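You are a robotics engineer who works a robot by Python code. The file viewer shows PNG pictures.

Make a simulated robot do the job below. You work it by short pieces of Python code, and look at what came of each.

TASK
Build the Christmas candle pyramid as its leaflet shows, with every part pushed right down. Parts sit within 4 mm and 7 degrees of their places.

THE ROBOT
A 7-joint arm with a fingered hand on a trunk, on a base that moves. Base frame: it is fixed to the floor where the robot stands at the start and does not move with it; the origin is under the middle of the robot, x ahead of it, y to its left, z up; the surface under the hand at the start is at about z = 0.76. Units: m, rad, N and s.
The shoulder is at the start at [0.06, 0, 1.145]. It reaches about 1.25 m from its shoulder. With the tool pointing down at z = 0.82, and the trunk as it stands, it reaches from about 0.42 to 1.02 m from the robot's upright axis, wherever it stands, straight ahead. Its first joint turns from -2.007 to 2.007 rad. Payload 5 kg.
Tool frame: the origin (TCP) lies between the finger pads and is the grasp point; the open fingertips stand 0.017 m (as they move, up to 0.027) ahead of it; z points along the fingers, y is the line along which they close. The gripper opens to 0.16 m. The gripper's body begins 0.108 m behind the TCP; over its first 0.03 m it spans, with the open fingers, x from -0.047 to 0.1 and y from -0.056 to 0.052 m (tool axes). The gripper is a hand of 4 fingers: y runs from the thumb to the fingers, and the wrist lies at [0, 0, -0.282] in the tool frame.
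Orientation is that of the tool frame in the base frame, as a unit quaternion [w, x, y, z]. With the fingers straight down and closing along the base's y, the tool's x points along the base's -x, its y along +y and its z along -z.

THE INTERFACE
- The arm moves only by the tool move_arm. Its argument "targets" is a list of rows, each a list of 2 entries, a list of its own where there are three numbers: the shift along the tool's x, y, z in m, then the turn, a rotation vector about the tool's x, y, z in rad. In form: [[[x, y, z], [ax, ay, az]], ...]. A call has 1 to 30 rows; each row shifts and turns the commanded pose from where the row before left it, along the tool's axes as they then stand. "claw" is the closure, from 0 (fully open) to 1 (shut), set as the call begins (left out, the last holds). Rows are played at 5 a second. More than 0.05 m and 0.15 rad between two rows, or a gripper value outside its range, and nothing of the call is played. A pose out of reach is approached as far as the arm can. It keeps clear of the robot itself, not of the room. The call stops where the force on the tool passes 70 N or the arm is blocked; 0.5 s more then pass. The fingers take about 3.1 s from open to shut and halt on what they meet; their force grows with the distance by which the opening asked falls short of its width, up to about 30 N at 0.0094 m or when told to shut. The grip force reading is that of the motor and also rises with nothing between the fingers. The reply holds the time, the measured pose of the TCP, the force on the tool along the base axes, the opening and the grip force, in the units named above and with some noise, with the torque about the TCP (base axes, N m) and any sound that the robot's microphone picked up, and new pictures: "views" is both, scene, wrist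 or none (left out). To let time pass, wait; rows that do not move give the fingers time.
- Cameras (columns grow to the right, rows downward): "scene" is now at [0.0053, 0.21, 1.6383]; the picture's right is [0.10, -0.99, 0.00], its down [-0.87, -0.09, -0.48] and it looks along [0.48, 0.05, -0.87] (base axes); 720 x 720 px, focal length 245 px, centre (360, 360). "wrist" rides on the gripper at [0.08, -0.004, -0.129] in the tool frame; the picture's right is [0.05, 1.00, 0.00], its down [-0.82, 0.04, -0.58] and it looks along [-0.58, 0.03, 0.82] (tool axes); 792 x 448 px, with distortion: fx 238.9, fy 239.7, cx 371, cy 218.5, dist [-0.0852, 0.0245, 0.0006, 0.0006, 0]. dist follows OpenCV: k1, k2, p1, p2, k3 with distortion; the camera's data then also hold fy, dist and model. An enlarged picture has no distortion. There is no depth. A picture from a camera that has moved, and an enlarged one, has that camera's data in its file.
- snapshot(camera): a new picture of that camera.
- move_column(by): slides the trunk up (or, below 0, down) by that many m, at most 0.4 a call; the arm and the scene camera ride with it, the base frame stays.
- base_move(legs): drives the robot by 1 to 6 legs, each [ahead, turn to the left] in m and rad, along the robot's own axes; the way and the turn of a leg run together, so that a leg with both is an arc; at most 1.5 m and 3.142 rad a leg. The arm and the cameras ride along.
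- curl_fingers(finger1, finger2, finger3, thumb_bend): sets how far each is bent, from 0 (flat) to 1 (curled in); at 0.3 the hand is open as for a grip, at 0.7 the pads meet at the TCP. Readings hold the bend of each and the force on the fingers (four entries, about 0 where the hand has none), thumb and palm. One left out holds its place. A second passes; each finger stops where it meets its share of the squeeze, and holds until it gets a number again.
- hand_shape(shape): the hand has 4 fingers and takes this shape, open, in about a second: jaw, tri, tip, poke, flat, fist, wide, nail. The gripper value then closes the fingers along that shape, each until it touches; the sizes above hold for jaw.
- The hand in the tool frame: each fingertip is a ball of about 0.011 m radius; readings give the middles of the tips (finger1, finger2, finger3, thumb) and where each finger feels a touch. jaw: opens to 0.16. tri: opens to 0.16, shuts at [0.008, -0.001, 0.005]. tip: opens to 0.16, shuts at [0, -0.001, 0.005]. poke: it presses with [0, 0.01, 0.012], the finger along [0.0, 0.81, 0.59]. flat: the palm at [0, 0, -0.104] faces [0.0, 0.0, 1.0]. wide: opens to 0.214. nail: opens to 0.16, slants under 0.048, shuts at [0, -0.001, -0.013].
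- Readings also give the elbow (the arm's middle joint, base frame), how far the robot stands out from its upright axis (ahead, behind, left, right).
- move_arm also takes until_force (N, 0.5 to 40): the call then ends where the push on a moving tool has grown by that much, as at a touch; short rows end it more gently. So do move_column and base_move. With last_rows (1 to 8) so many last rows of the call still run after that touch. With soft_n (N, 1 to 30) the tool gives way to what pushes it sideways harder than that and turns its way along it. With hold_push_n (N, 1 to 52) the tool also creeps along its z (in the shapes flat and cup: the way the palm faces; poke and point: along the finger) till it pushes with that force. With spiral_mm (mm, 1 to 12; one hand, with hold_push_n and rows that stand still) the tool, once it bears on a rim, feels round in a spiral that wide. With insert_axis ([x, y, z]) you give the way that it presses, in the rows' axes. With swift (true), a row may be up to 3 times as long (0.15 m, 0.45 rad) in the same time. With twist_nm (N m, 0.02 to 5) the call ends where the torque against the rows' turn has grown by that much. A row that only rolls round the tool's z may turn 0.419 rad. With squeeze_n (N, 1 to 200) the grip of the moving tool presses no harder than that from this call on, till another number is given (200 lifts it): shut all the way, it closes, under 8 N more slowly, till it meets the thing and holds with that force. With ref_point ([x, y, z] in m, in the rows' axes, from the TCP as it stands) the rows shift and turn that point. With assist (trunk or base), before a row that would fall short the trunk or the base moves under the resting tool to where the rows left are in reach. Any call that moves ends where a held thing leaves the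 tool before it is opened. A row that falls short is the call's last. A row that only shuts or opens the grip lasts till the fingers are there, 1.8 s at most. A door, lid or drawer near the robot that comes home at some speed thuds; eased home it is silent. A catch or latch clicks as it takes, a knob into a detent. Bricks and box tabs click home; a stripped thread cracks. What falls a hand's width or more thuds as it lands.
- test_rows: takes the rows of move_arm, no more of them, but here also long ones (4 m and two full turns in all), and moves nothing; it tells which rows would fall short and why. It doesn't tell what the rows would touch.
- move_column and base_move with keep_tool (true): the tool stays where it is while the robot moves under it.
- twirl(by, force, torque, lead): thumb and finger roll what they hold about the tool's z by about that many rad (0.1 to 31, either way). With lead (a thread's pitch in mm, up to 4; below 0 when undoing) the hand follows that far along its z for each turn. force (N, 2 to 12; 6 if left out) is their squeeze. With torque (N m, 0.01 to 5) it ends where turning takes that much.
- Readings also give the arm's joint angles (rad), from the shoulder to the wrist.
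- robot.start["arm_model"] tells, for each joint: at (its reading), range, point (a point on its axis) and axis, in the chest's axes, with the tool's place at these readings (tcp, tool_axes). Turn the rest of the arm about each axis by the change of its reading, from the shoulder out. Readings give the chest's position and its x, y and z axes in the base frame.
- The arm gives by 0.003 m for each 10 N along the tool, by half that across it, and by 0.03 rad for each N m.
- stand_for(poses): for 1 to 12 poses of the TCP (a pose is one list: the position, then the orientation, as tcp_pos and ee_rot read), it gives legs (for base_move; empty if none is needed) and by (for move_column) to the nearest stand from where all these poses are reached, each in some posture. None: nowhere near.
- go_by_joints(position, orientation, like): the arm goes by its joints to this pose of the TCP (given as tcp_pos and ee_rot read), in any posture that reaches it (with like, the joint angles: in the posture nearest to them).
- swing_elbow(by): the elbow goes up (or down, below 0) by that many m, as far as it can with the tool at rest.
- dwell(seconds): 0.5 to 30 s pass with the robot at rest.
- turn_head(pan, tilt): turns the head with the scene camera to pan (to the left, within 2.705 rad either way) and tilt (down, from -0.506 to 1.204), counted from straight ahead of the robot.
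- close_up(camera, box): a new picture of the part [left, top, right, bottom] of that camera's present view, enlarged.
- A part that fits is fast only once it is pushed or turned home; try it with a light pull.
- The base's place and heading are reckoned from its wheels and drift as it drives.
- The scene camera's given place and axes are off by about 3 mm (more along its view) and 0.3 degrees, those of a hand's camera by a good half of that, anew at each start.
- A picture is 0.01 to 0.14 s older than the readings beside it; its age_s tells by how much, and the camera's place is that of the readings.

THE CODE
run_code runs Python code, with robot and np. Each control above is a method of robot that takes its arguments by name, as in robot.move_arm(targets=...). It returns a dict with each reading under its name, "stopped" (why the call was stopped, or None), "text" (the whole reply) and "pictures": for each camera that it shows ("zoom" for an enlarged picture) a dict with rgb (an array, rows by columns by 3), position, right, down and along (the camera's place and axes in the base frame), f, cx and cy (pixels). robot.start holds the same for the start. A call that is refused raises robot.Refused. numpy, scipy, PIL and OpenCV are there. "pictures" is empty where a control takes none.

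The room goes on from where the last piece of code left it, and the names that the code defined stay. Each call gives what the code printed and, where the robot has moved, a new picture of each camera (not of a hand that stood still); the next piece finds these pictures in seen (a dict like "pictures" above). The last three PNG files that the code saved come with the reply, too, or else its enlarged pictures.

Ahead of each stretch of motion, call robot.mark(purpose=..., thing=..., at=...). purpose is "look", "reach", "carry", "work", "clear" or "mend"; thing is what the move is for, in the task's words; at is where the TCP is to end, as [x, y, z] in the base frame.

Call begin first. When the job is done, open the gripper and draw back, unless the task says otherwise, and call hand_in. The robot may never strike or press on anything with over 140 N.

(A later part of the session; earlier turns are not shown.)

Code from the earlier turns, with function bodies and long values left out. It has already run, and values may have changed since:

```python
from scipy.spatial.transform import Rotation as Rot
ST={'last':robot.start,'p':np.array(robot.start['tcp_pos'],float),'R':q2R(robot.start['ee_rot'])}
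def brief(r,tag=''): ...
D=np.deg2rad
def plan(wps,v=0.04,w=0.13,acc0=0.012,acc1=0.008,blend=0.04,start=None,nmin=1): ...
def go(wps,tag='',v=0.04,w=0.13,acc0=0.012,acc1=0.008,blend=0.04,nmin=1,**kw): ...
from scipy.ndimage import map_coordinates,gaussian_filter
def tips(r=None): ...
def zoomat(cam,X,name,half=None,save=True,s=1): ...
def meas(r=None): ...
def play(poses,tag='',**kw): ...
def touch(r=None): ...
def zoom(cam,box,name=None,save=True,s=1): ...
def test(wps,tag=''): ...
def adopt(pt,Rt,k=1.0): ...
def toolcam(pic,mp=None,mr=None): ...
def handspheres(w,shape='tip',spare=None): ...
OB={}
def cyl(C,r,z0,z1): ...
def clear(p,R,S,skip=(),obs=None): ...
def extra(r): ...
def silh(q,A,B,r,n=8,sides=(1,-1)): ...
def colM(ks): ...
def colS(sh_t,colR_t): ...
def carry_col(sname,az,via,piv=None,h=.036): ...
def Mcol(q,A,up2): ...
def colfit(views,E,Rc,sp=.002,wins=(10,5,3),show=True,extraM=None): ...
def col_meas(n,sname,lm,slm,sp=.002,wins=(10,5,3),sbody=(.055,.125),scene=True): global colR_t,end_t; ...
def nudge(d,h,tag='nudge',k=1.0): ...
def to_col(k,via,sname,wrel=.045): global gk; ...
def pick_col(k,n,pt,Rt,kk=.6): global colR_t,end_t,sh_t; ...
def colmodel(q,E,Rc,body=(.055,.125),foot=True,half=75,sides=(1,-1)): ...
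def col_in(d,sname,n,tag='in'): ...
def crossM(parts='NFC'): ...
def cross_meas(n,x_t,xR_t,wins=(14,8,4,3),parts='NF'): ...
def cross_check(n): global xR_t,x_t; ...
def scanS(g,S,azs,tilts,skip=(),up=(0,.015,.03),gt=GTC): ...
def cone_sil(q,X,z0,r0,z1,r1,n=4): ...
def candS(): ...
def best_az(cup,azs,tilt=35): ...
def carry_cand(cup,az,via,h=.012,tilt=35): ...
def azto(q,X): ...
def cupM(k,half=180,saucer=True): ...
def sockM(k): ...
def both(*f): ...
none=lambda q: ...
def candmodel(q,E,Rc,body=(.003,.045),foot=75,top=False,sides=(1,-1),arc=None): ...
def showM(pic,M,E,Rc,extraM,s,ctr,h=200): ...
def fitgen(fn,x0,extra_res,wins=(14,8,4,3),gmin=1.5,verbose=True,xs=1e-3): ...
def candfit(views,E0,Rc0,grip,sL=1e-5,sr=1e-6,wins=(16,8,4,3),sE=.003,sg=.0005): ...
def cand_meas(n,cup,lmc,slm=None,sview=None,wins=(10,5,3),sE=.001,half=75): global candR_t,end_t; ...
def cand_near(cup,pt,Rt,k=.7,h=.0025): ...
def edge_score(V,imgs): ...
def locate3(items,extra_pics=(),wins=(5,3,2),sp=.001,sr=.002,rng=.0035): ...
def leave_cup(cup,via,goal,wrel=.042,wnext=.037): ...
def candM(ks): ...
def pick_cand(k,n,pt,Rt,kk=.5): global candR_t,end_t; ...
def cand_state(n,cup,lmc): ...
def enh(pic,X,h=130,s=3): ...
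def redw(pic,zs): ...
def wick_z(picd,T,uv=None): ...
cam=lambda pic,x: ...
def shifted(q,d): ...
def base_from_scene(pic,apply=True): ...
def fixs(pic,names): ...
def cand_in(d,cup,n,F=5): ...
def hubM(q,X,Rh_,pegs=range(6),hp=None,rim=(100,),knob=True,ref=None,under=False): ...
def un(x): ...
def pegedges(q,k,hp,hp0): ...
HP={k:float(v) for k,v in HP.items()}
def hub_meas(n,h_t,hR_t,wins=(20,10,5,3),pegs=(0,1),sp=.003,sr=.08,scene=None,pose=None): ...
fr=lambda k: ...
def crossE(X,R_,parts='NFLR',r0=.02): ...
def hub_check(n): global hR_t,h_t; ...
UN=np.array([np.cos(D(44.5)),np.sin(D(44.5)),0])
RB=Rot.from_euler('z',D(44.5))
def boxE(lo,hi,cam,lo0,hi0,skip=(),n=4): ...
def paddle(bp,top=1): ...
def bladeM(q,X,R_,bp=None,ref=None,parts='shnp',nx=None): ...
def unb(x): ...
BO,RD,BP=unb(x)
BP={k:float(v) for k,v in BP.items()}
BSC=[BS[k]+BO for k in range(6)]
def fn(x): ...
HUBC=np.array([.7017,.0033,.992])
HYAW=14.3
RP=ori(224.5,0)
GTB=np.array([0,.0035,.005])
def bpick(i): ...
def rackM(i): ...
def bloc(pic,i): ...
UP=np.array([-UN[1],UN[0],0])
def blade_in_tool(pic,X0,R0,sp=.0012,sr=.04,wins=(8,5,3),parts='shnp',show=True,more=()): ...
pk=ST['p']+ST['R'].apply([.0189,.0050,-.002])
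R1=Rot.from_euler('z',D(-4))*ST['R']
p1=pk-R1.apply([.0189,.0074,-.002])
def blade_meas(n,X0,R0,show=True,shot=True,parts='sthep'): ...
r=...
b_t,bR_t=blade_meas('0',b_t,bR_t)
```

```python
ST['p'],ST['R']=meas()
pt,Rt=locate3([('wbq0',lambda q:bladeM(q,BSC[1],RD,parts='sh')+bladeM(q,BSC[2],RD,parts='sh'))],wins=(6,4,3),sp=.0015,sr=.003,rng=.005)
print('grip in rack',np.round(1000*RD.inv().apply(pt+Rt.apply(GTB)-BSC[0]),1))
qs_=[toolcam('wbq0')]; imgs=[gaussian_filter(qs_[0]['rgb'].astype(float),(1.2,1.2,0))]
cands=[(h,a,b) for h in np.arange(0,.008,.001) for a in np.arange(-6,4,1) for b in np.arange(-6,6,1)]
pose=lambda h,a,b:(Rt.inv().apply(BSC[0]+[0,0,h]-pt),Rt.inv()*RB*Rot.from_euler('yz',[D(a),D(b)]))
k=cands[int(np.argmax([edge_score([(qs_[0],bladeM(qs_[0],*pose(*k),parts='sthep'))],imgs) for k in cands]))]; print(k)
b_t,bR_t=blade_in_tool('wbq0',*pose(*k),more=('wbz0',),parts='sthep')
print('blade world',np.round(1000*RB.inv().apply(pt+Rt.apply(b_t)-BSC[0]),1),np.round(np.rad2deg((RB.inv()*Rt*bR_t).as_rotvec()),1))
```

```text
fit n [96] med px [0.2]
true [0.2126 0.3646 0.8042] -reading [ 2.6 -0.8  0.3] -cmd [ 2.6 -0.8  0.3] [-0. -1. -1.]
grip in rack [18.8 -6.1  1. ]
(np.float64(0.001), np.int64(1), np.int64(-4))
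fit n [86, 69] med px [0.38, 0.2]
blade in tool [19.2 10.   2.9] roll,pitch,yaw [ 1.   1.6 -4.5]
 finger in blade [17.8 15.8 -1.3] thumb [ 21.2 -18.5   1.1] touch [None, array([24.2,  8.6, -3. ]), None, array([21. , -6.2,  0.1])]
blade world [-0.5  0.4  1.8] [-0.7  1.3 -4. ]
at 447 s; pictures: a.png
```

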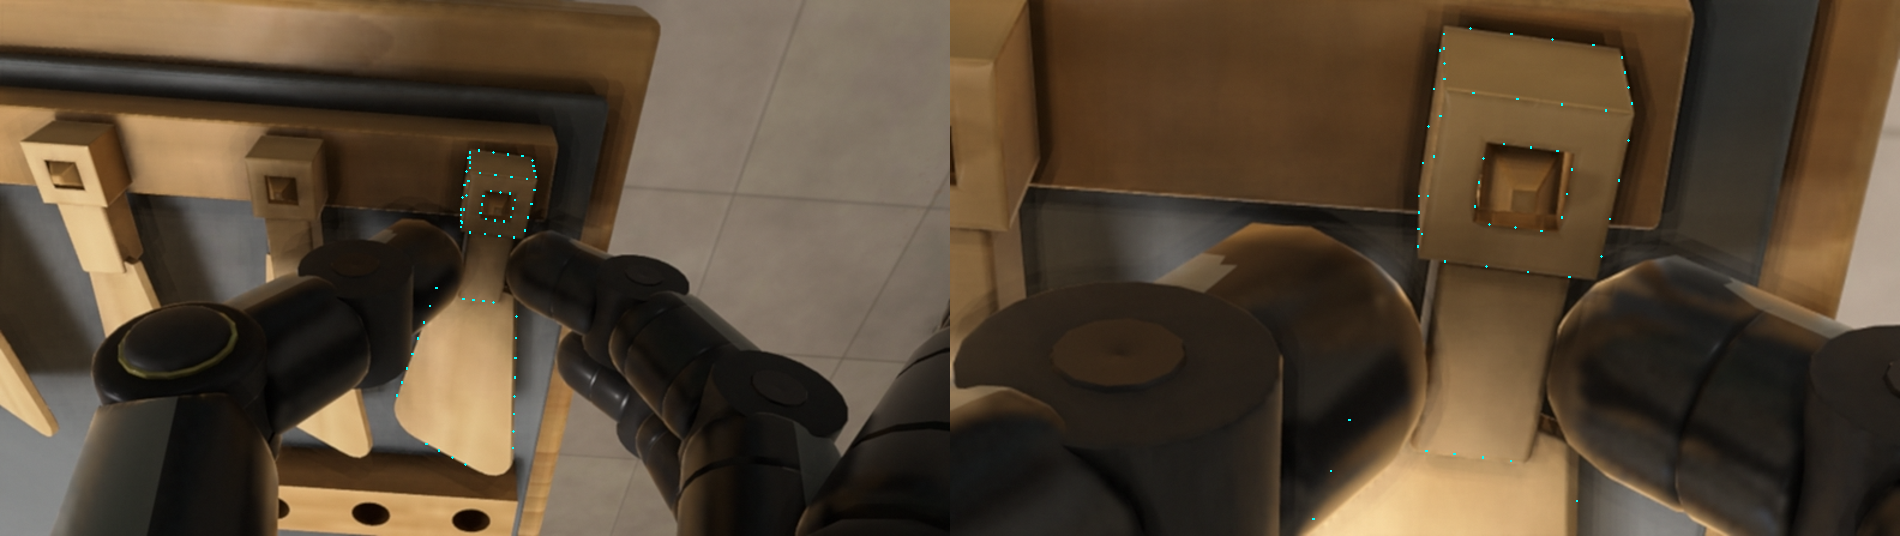

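```python
GB=np.array([.0183,0,-.0046]); GTB=np.array([0,.0045,.004]); g=bpick(0)
robot.mark(purpose='mend',thing='blade',at=g.tolist())
r=robot.curl_fingers(finger2=.60,thumb_bend=.665); brief(r,'open'); print(r['bend'],np.round(np.array(r['fingertips'])*1000,1)[[1,3]],touch())
adopt(pt,Rt,.9)
r=go([(g+[0,0,.003],RP),(g,RP)],'down b0',v=.006,acc0=.004,acc1=.003,blend=.002,until_force=3); print(r['bend'],np.round(np.array(r['fingertips'])*1000,1)[[1,3]],touch())
def rloc(pic,i,js):
    pt,Rt=locate3([(pic,lambda q:sum([bladeM(q,BSC[j],RD,parts='sh') for j in js],[]))],wins=(6,4,3),sp=.0015,sr=.003,rng=.005)
    print('grip in rack',np.round(1000*RD.inv().apply(pt+Rt.apply(GTB)-BSC[i]),1),'want',GB*1000); return pt,Rt
zoom('wrist',[200,90,560,294],'wb0g'); pt,Rt=rloc('wb0g',0,(0,1,2))
```

```text
open t 448.3 tcp [0.2102 0.3653 0.804 ] err_mm [ 0.2 -0.1  0.1] rot_mrad [0. 0. 0.] F [-0.5, -0.7, 0.0] Tq [0.0, 0.0, 0.01] w 0.1359 gf 0.0 ff [0.0, 0.0, 0.0, 0.0, 0.0, 0.0] stop None
[0.0, 0.6, 0.54, 0.65] [[ -0.2  31.    5.8]
 [  0.3 -22.    4.1]] None
down b0 t 449.7 tcp [0.207  0.3684 0.798 ] err_mm [-1.6  0.8  0.5] rot_mrad [0. 0. 3.] F [0.7, 0.4, 1.1] Tq [-0.01, -0.01, 0.01] w 0.1359 gf 0.6 ff [0.1, 0.0, 0.1, 0.0, 1.3, 0.0] stop None
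[0.0, 0.6, 0.54, 0.67] [[ -0.2  31.    5.8]
 [  0.  -20.6   5.9]]  [-, -, -, [0.0099, -0.0209, 0.0116]]
fit n [129] med px [0.39]
true [0.2102 0.3669 0.7981] -reading [ 3.2 -1.5  0.1] -cmd [ 1.6 -0.7  0.6] [-3. -2.  1.]
grip in rack [18.9 -1.7 -4. ] want [18.3  0.  -4.6]
at 450 s; pictures: scene, wrist, wb0g.png
```

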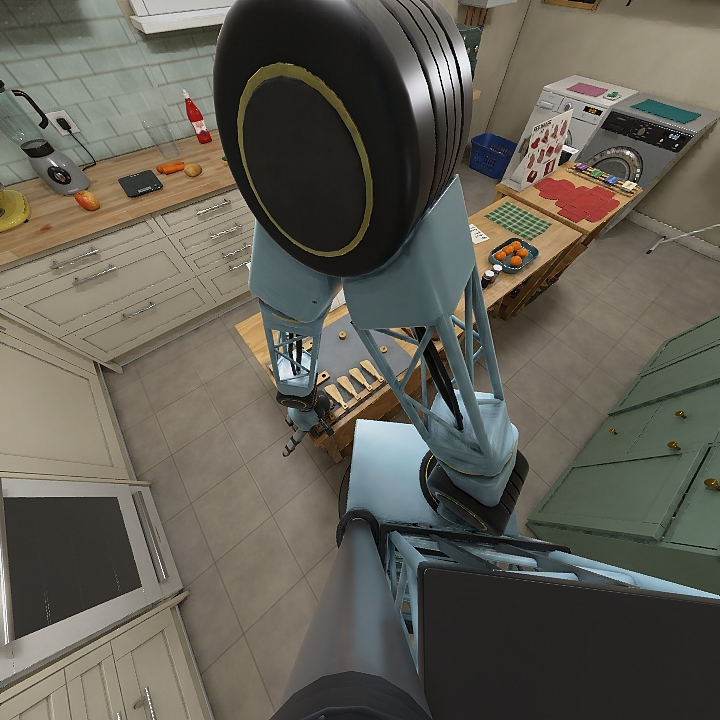

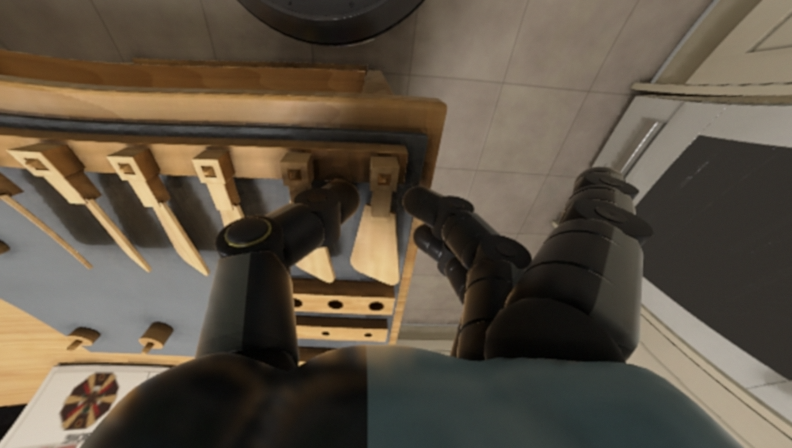

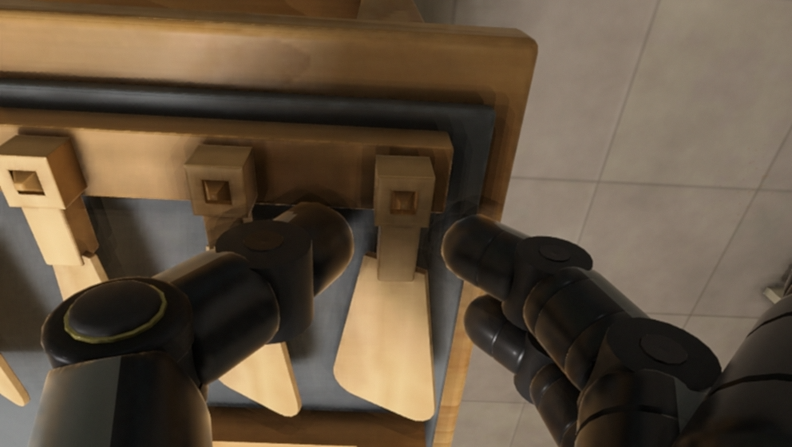

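```python
gc=ST['p']+ST['R'].apply(GTB); R1=Rot.from_euler('z',D(2.5))*ST['R']; p1=gc-UN*.0008+[0,0,.0009]+UP*.001-R1.apply(GTB)
r=go([(p1,R1)],'trim',nmin=2,squeeze_n=27); print(np.round(np.array(r['fingertips'])*1000,1)[[1,3]],touch())
r=robot.curl_fingers(finger2=.77,thumb_bend=.722); brief(r,'pinch b0'); print(r['bend'],np.round(np.array(r['fingertips'])*1000,1)[[1,3]],touch(),extra(r))
b_t,bR_t=blade_meas('0',np.array([.0185,.005,0]),RP.inv()*RB)
```

```text
trim t 450.8 tcp [0.2059 0.3684 0.7984] err_mm [-1.6  0.6 -0. ] rot_mrad [-4. -2. -1.] F [0.7, 1.0, 2.1] Tq [-0.06, -0.03, -0.01] w 0.1361 gf 0.8 ff [0.0, 0.1, 0.0, 0.0, 2.7, 0.1] stop None
[[ -0.2  31.    5.8]
 [  0.2 -19.1   5. ]]  [-, -, -, [0.0092, -0.0199, 0.0122]]
pinch b0 t 452.2 tcp [0.2067 0.3672 0.7977] err_mm [-0.8 -0.6 -0.7] rot_mrad [ 0.  0. -4.] F [3.8, -1.1, 1.1] Tq [0.02, 0.02, 0.02] w 0.1226 gf 14.6 ff [0.0, 13.6, 0.0, 0.0, 15.8, 0.1] stop None
[0.0, 0.65, 0.54, 0.71] [[-0.3 21.8  3.9]
 [ 0.5 -7.2  2.1]]  [-, [0.0001, 0.0151, 0.0046], -, [-0.0002, 0.0022, 0.0026]] []
fit n [88, 67] med px [0.28, 0.2]
blade in tool [17.3  8.9 -2.4] roll,pitch,yaw [-1.3  0.5  1.1]
 finger in blade [17.9 12.7 -5.8] thumb [ 16.6 -16.3  -4.7] touch [None, array([17.4,  6. , -6.7]), None, array([17.4, -7. , -5. ])]
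at 452 s; pictures: scene, wrist, a.png
```

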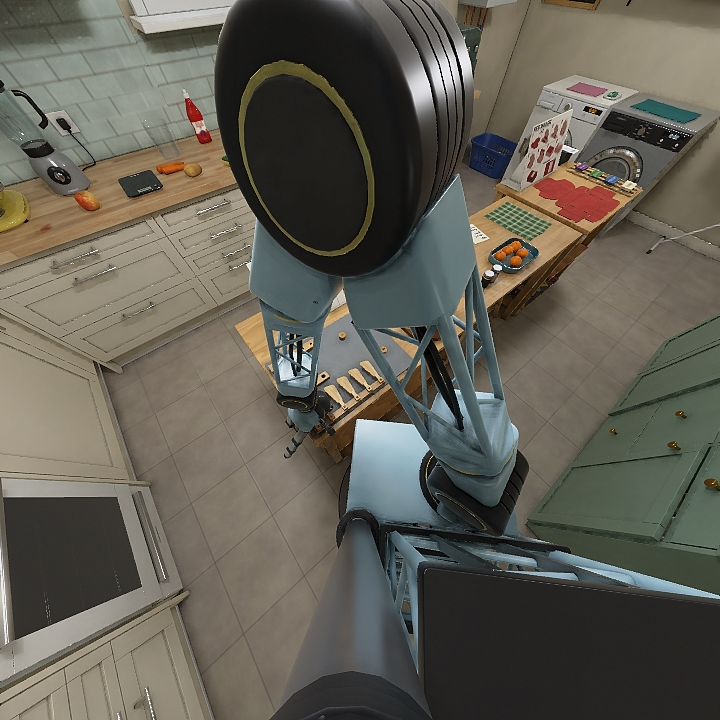

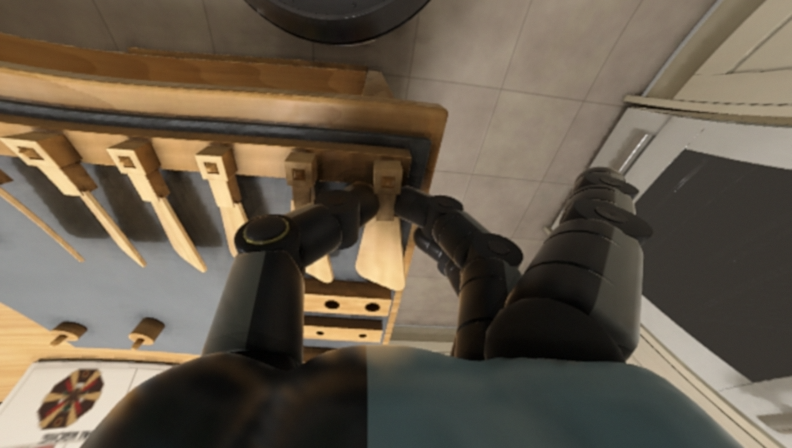

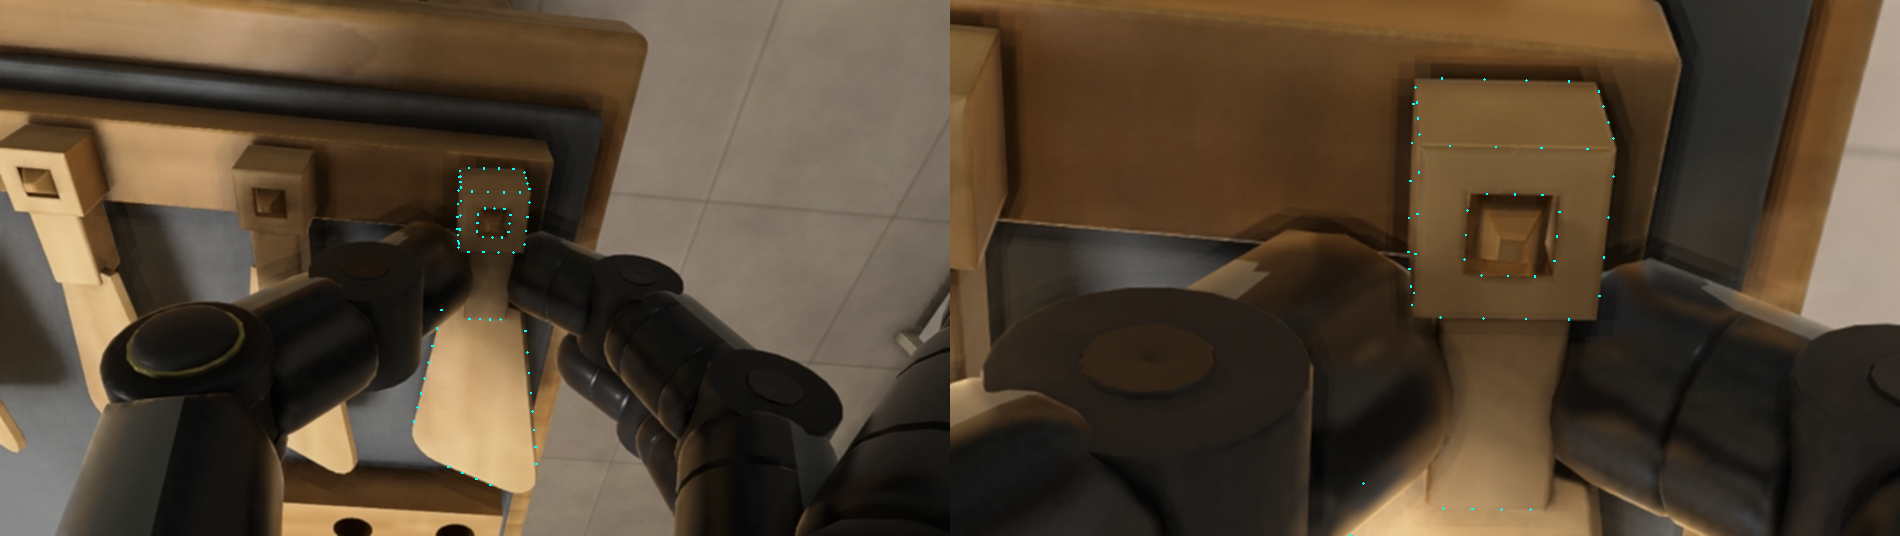

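```python
robot.mark(purpose='carry',thing='blade',at=[.733,-.029,1.004])
p0=ST['p'].copy()
r=play([(p0-UP*.0018+[0,0,.0005],ST['R'])]+[(p0-UP*.0025+[0,0,h],ST['R']) for h in (.002,.005,.009,.014,.019,.024,.027)],'lift b0',until_force=6); print(r['bend'],np.round(np.array(r['fingertips'])*1000,1)[[1,3]],touch(),extra(r))
b_t,bR_t=blade_meas('0',b_t,bR_t)
```

```text
lift b0 t 453.6 tcp [0.2067 0.3664 0.8003] err_mm [-1.4 -0.8  1.6] rot_mrad [-2. -1. -4.] F [0.8, -1.3, -1.4] Tq [0.0, 0.01, 0.02] w 0.1211 gf 13.2 ff [0.1, 12.7, 0.0, 0.0, 13.2, 0.0] stop stopped in row 5: the force on the tool changed by as much as was asked; the commanded pose now lies on the row's line, as far along as the tool got
[0.0, 0.64, 0.54, 0.7] [[ 0.  24.1  5.5]
 [ 0.4 -5.4  2.1]]  [-, [-0.0008, 0.0162, 0.0057], -, [0.0002, 0.0046, 0.0023]] []
fit n [87, 68] med px [0.37, 0.22]
blade in tool [17.8 11.7  0.4] roll,pitch,yaw [-3.2 -2.9 -2.1]
 finger in blade [17.1 13.3 -5.3] thumb [ 17.9 -16.4  -3.6] touch [None, array([18.1,  5.4, -6. ]), None, array([17.7, -6.4, -3.2])]
at 454 s; pictures: scene, wrist, a.png
```

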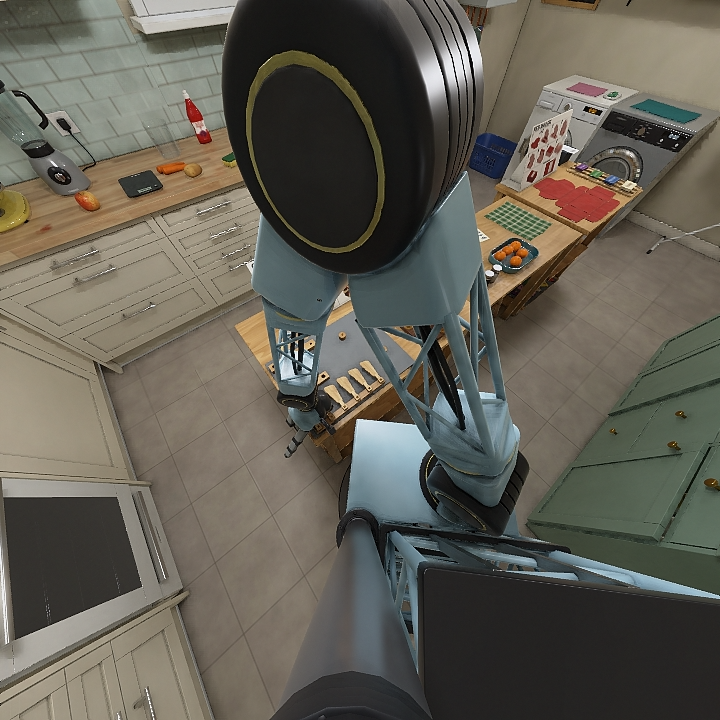

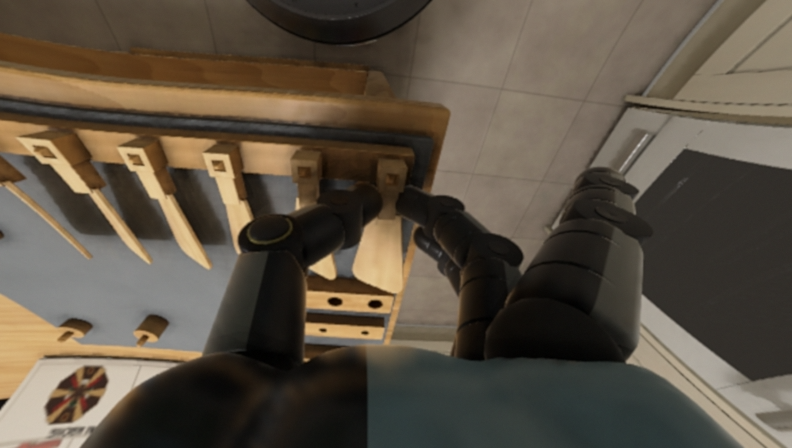

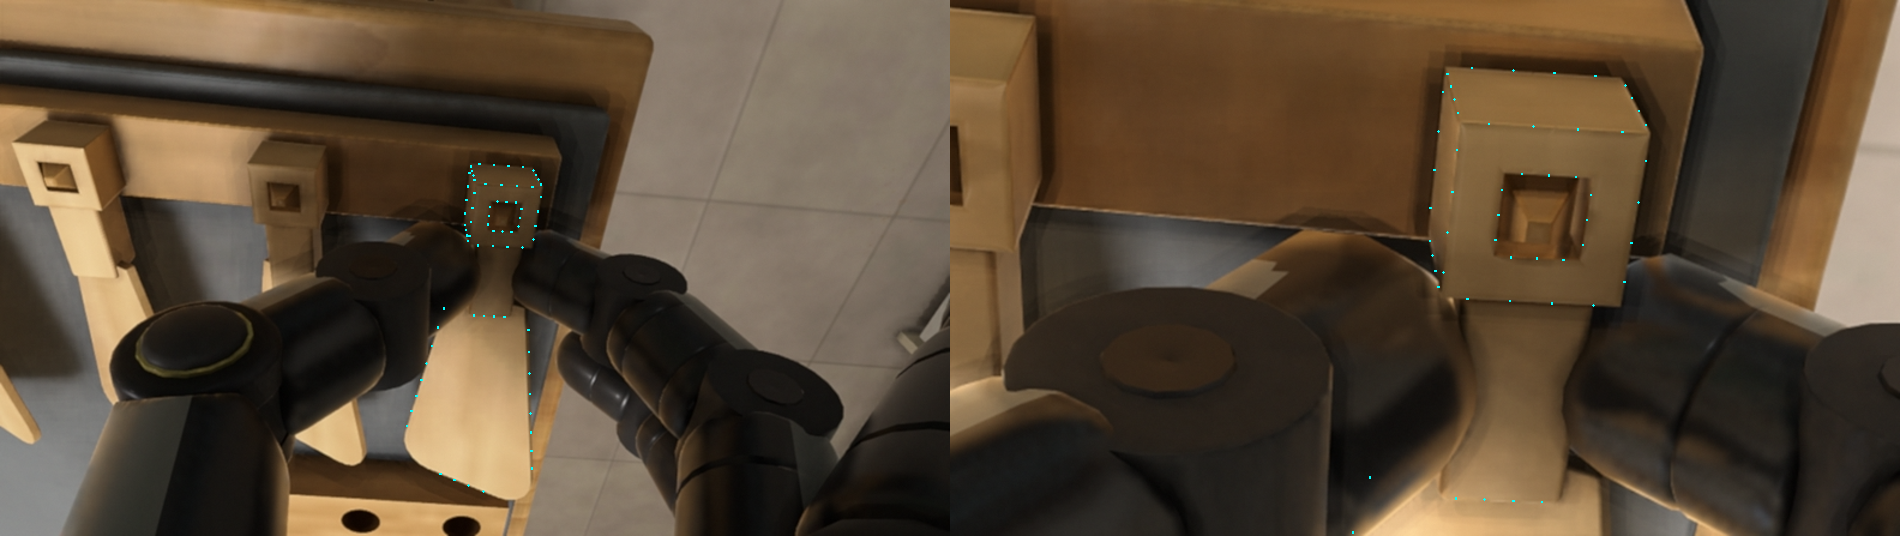

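```python
pt,Rt=rloc('wbq0',0,(1,2))
print('blade world',np.round(1000*RB.inv().apply(pt+Rt.apply(b_t)-BSC[0]),1),np.round(np.rad2deg((RB.inv()*Rt*bR_t).as_rotvec()),1))
print(ST['p'],p0-UP*.0025,np.round(np.rad2deg((RP.inv()*Rt).as_rotvec()),1))
print(ST['last']['text'])
```

```text
fit n [95] med px [0.21]
true [0.2122 0.3629 0.802 ] -reading [ 5.5 -3.5  1.7] -cmd [ 4.  -4.3  3.3] [-3. -2. -4.]
grip in rack [17.2 -5.9 -0.2] want [18.3  0.  -4.6]
blade world [-0.9  0.7  2.5] [-3.3 -2.9  0.2]
[0.2081 0.3672 0.7987] [0.2092 0.3661 0.7984] [ 0.2  0.1 -2.3]
time: 453.6
tcp_pos: [0.2067, 0.3664, 0.8003]
ee_rot: [0.0, -0.397, 0.918, -0.001]
force: [0.8, -1.3, -1.4]
wrist_torque: [0.0, 0.01, 0.02]
width: 0.1211
grasp_force: 13.2
shape: fingers
bend: [0.0, 0.64, 0.54, 0.7]
finger forces: [0.1, 12.7, 0.0, 0.0, 13.2, 0.0]
fingertips: [[0.03, 0.1261, -0.0158], [0.0, 0.0241, 0.0055], [-0.0301, 0.0431, 0.0058], [0.0004, -0.0054, 0.0021]]
touch: [-, [-0.0008, 0.0162, 0.0057], -, [0.0002, 0.0046, 0.0023]]
joint angles: [-1.004, 0.464, 0.204, 2.482, -0.428, 0.225, -0.784]
elbow: [0.1924, 0.2244, 1.5243]
joints allow a turn about the tool's z of: [2.967, -2.967]
trunk travel left (down, up): [-0.45, 0.54]
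robot x, y, heading: [0.0049, 0.0022, 0.001]
stands out: [0.31, 0.31, 0.455, 0.35]
chest position: [-0.0007, 0.0004, 1.0949]
chest axes: [[1.0, 0.0, 0.0], [0.0, 1.0, -0.0001], [0.0, 0.0001, 1.0]]
head pan, tilt: [0.099, 1.065]
stopped in row 5: the force on the tool changed by as much as was asked; the commanded pose now lies on the row's line, as far along as the tool got
at 454 s; pictures: none, as the robot has not moved
```

```python
ST['p']=p0-UP*.0025+[0,0,.0028]
sc=b_t+bR_t.apply([0,0,-.008]); pk=ST['p']+ST['R'].apply(sc)
R1=Rot.from_rotvec(UN*D(3.5)+UP*D(3.8))*ST['R']; p1=pk-UP*.0007+[0,0,-.0004]-R1.apply(sc)
ps=plan([(p1,R1)],nmin=3); r=play(ps+[ps[-1]]*3,'square'); print(RB.inv().apply(r['force']),r.get('mean force'),np.round(np.array(r['fingertips'])*1000,1)[[1,3]],touch(),[l for l in r['text'].split('\n') if 'mean' in l])
b_t,bR_t=blade_meas('0',b_t,bR_t); pt,Rt=rloc('wbq0',0,(1,2))
print('blade world',np.round(1000*RB.inv().apply(pt+Rt.apply(b_t)-BSC[0]),1),np.round(np.rad2deg((RB.inv()*Rt*bR_t).as_rotvec()),1))
```

```text
square t 455.1 tcp [0.2078 0.3664 0.7993] err_mm [-2.6  0.8  0.4] rot_mrad [ 2. -3. -3.] F [1.7, -1.4, 0.2] Tq [0.01, -0.08, 0.02] w 0.1207 gf 15.3 ff [0.0, 15.1, 0.1, 0.0, 15.7, 0.0] stop None
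[ 0.2313 -2.1901  0.2   ] [1.05, -1.16, 0.27] [[ 0.  24.1  5.5]
 [ 0.4 -5.4  2.1]]  [-, [0.0012, 0.0176, 0.0058], -, [0.0009, 0.0027, 0.005]] ['mean force: [1.05, -1.16, 0.27]']
fit n [87, 69] med px [0.36, 0.23]
blade in tool [18.  11.6  0.1] roll,pitch,yaw [-4.8 -2.3 -0.7]
 finger in blade [17.6 13.1 -5.1] thumb [ 17.7 -16.5  -4.2] touch [None, array([16.5,  6.7, -5.9]), None, array([17. , -8.2, -6.3])]
fit n [90] med px [0.27]
true [0.2128 0.3635 0.7997] -reading [ 5.  -2.9  0.4] -cmd [ 2.5 -2.1  0.8] [ 1. -5. -1.]
grip in rack [17.9 -5.6 -2.1] want [18.3  0.  -4.6]
blade world [-0.2  0.5  2.4] [-1.4  1.1  1.8]
at 455 s; pictures: scene, wrist, a.png
```

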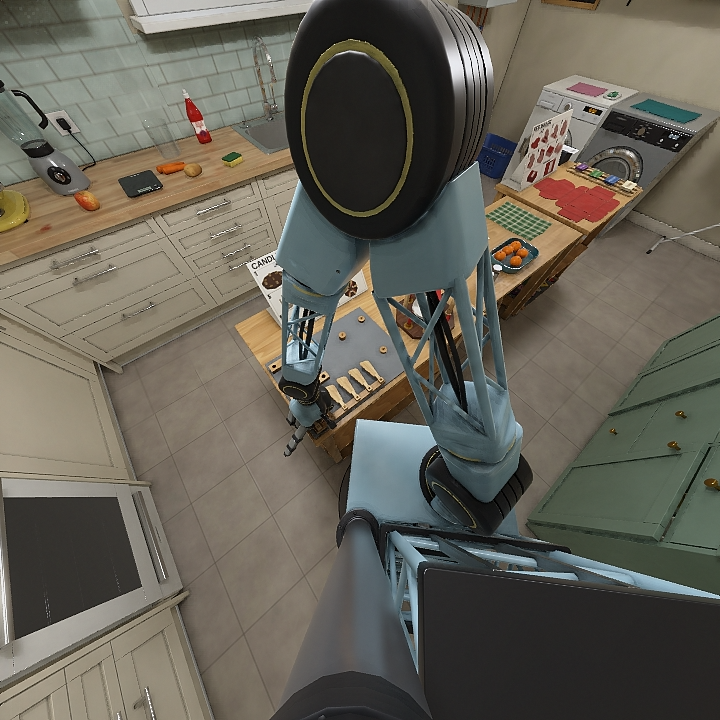

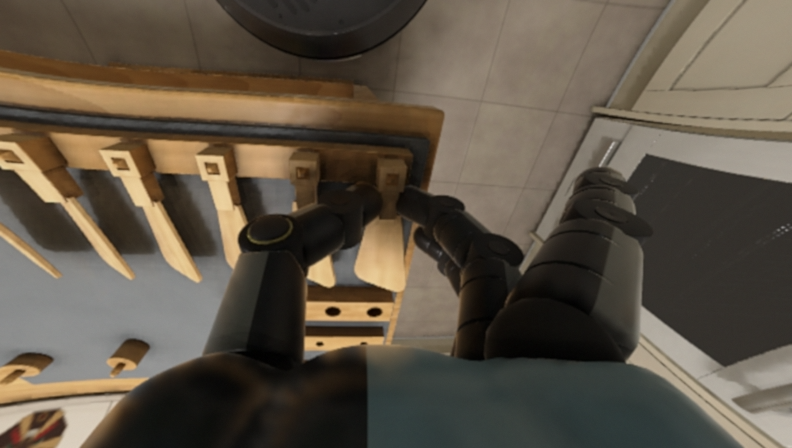

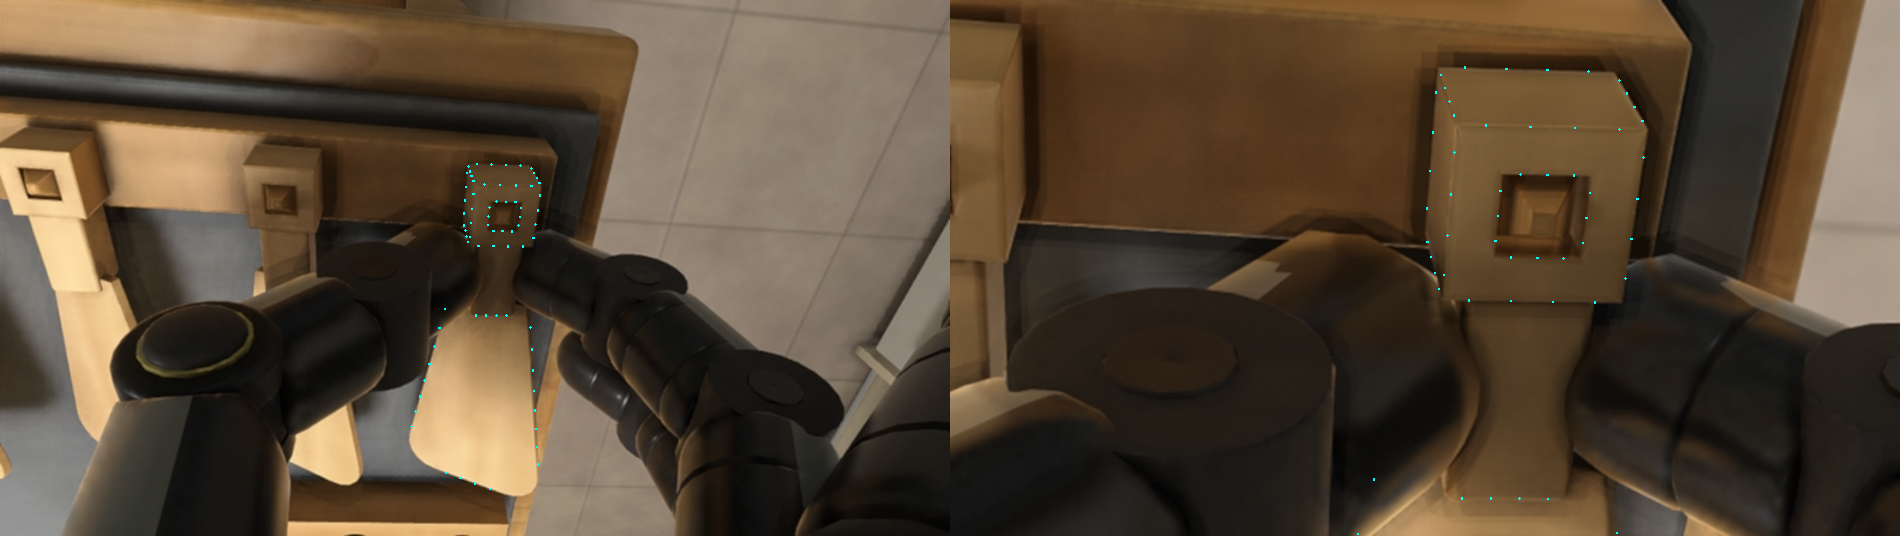

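```python
sc=b_t+bR_t.apply([0,0,-.008]); pk=ST['p']+ST['R'].apply(sc); R0=ST['R']
def st_(h,y,ro,pi): R1=Rot.from_rotvec(UN*D(ro)+UP*D(pi))*R0; return (pk+UP*y+[0,0,h]-R1.apply(sc),R1)
r=play([st_(.0003,-.0008,.6,-1),st_(.0012,-.001,1.2,-1.6),st_(.003,-.001,1.2,-1.2),st_(.005,-.001,1.2,-.3),st_(.008,-.001,1.2,0),st_(.012,-.001,1.2,0),st_(.017,-.001,1.2,0),st_(.022,-.001,1.2,0),st_(.025,-.001,1.2,0)],'lift b0',until_force=3.5); print(r['bend'],np.round(np.array(r['fingertips'])*1000,1)[[1,3]],touch(),extra(r))
b_t,bR_t=blade_meas('0',b_t,bR_t)
```

```text
lift b0 t 457.4 tcp [0.208  0.3649 0.8228] err_mm [-3.2  0.1 -0.9] rot_mrad [ 3.  0. -1.] F [-0.7, 0.1, -0.3] Tq [0.01, -0.04, -0.01] w 0.1199 gf 12.8 ff [0.1, 13.2, 0.1, 0.1, 13.2, 0.1] stop None
[0.0, 0.63, 0.54, 0.71] [[ 0.  25.3  4.7]
 [ 0.4 -5.4  2.1]]  [-, [0.0007, 0.0172, 0.0053], -, [0.0, 0.0051, 0.0032]] []
fit n [88, 67] med px [0.15, 0.24]
blade in tool [17.7 12.5 -0.3] roll,pitch,yaw [-6.7 -1.3 -0.9]
 finger in blade [17.4 13.5 -3.8] thumb [ 17.4 -17.3  -4.8] touch [None, array([16.8,  5.6, -5.4]), None, array([17.7, -6.7, -4.7])]
at 457 s; pictures: scene, wrist, a.png
```

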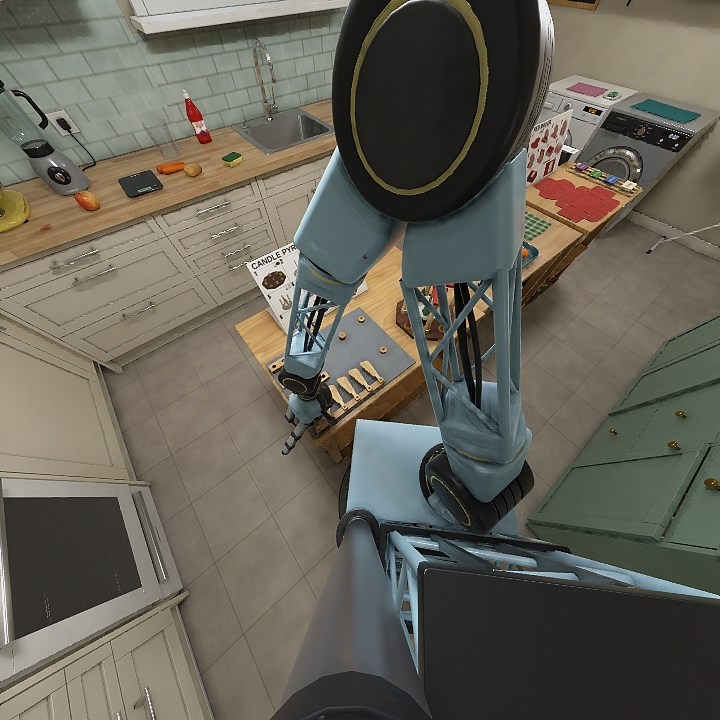

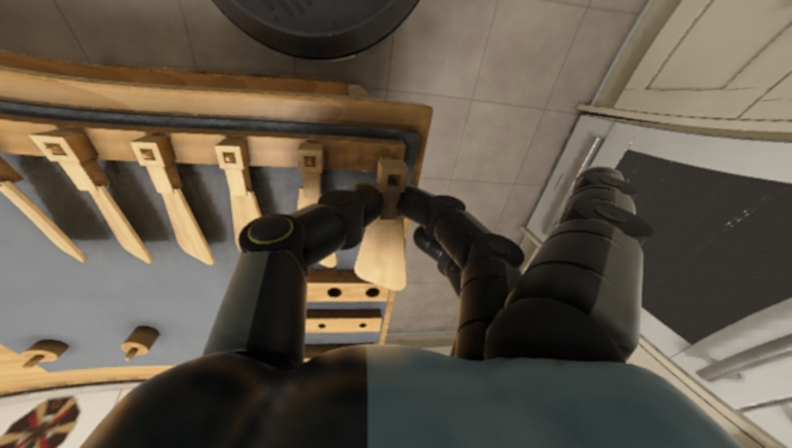

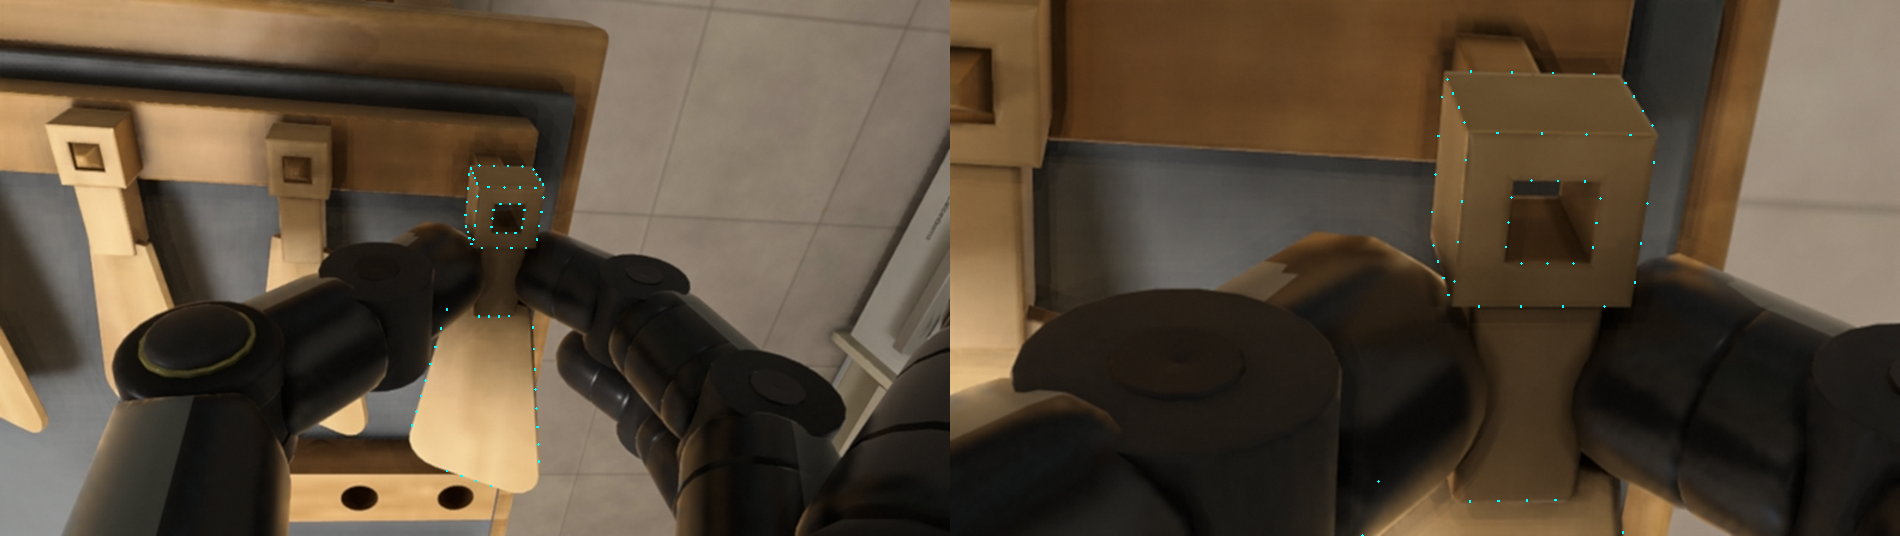

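```python
HUBR=Rot.from_euler('z',D(HYAW))
OB['phub']=[cyl(HUBC,.036,.986,.992),cyl(HUBC,.0092,.992,1.039)]+[cyl(HUBC+HUBR.apply([.027*np.cos(D(60*k)),.027*np.sin(D(60*k)),0]),.005,.992,1.0112) for k in range(6)]
def bseat(k,C=None,R_=None):
    C=HUBC if C is None else C; R_=HUBR if R_ is None else R_; Rb=R_*Rot.from_euler('z',D(60*k)); return C+Rb.apply([HP['rp'],0,BP['hs']]),Rb
def btool(k,h,C=None,R_=None,pitch=0):
    X,Rb=bseat(k,C,R_); R=Rb*Rot.from_euler('y',D(pitch))*bR_t.inv(); return X+[0,0,h]-R.apply(b_t),R
def bladeS():
    L=[[0,0,-.007,.011],[.018,0,-.007,.008]]+[[x_,y_*w*.88,-.0068+y_*w*.47,.004] for x_,w in ((.03,.012),(.05,.0155),(.07,.019),(.098,.024)) for y_ in (-1,-.5,0,.5,1)]
    L=np.array(L); return np.c_[b_t+bR_t.apply(L[:,:3]),L[:,3]]
def handS():
    A=handspheres(.012,'tip','open'); A[:,1]+=np.clip((A[:,2]+.11)/.11,0,1)*.009*(np.abs(A[:,0])<.02); A=A[~((A[:,0]<-.024)&(A[:,2]>-.1)&(A[:,1]>0))]
    B=handspheres(.066,'jaw'); return np.vstack([A,B[(B[:,0]<-.024)&(B[:,2]>-.1)&(B[:,1]>0)]])
OB.pop('blade0'); K=5
pH,RH=btool(K,.026); a_=lambda t:Rot.from_euler('z',D(t))
wps=[(ST['p']+[.02,0,.06],ST['R']),([.45,.21,1.04],a_(-45)*ST['R']),([.63,.06,1.075],a_(12)*RH),(pH+[-.005,.005,.04],RH),(pH,RH)]
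ps=plan(wps,v=.045,w=.145,acc0=.012,acc1=.006,blend=.03); print(len(ps),min((clear(p,R,np.vstack([handS(),bladeS()]))+(i,) for i,(p,R) in enumerate(ps)),key=lambda v:v[0]))
if test(wps):
    r=play(ps,'carry b0'); print(r['joint angles'],np.round(np.array(r['fingertips'])*1000,1)[[1,3]],touch(),extra(r))
    zoom('wrist',[260,100,520,247],'wh0'); zoomat('scene',HUBC+[0,0,-.04],'sh0')
```

```text
23 (np.float64(0.002825562974580486), 'phub', 22)
 every row is in reach
carry b0 t 462.4 tcp [ 0.7224 -0.0359  1.0295] err_mm [-2.   1.4 -0.4] rot_mrad [ 1. -1. -0.] F [0.5, -0.1, -1.3] Tq [0.0, 0.01, -0.01] w 0.1201 gf 12.6 ff [0.1, 12.8, 0.1, 0.0, 12.8, 0.1] stop None
[0.213, 0.421, 0.145, 1.756, 0.058, 0.909, -0.904] [[ 0.  25.3  4.7]
 [-0.2 -4.   2.1]]  [-, [0.0002, 0.0163, 0.004], -, [0.0001, 0.0044, 0.0029]] []
at 462 s; pictures: scene, wrist, wh0.png, sh0.png
```

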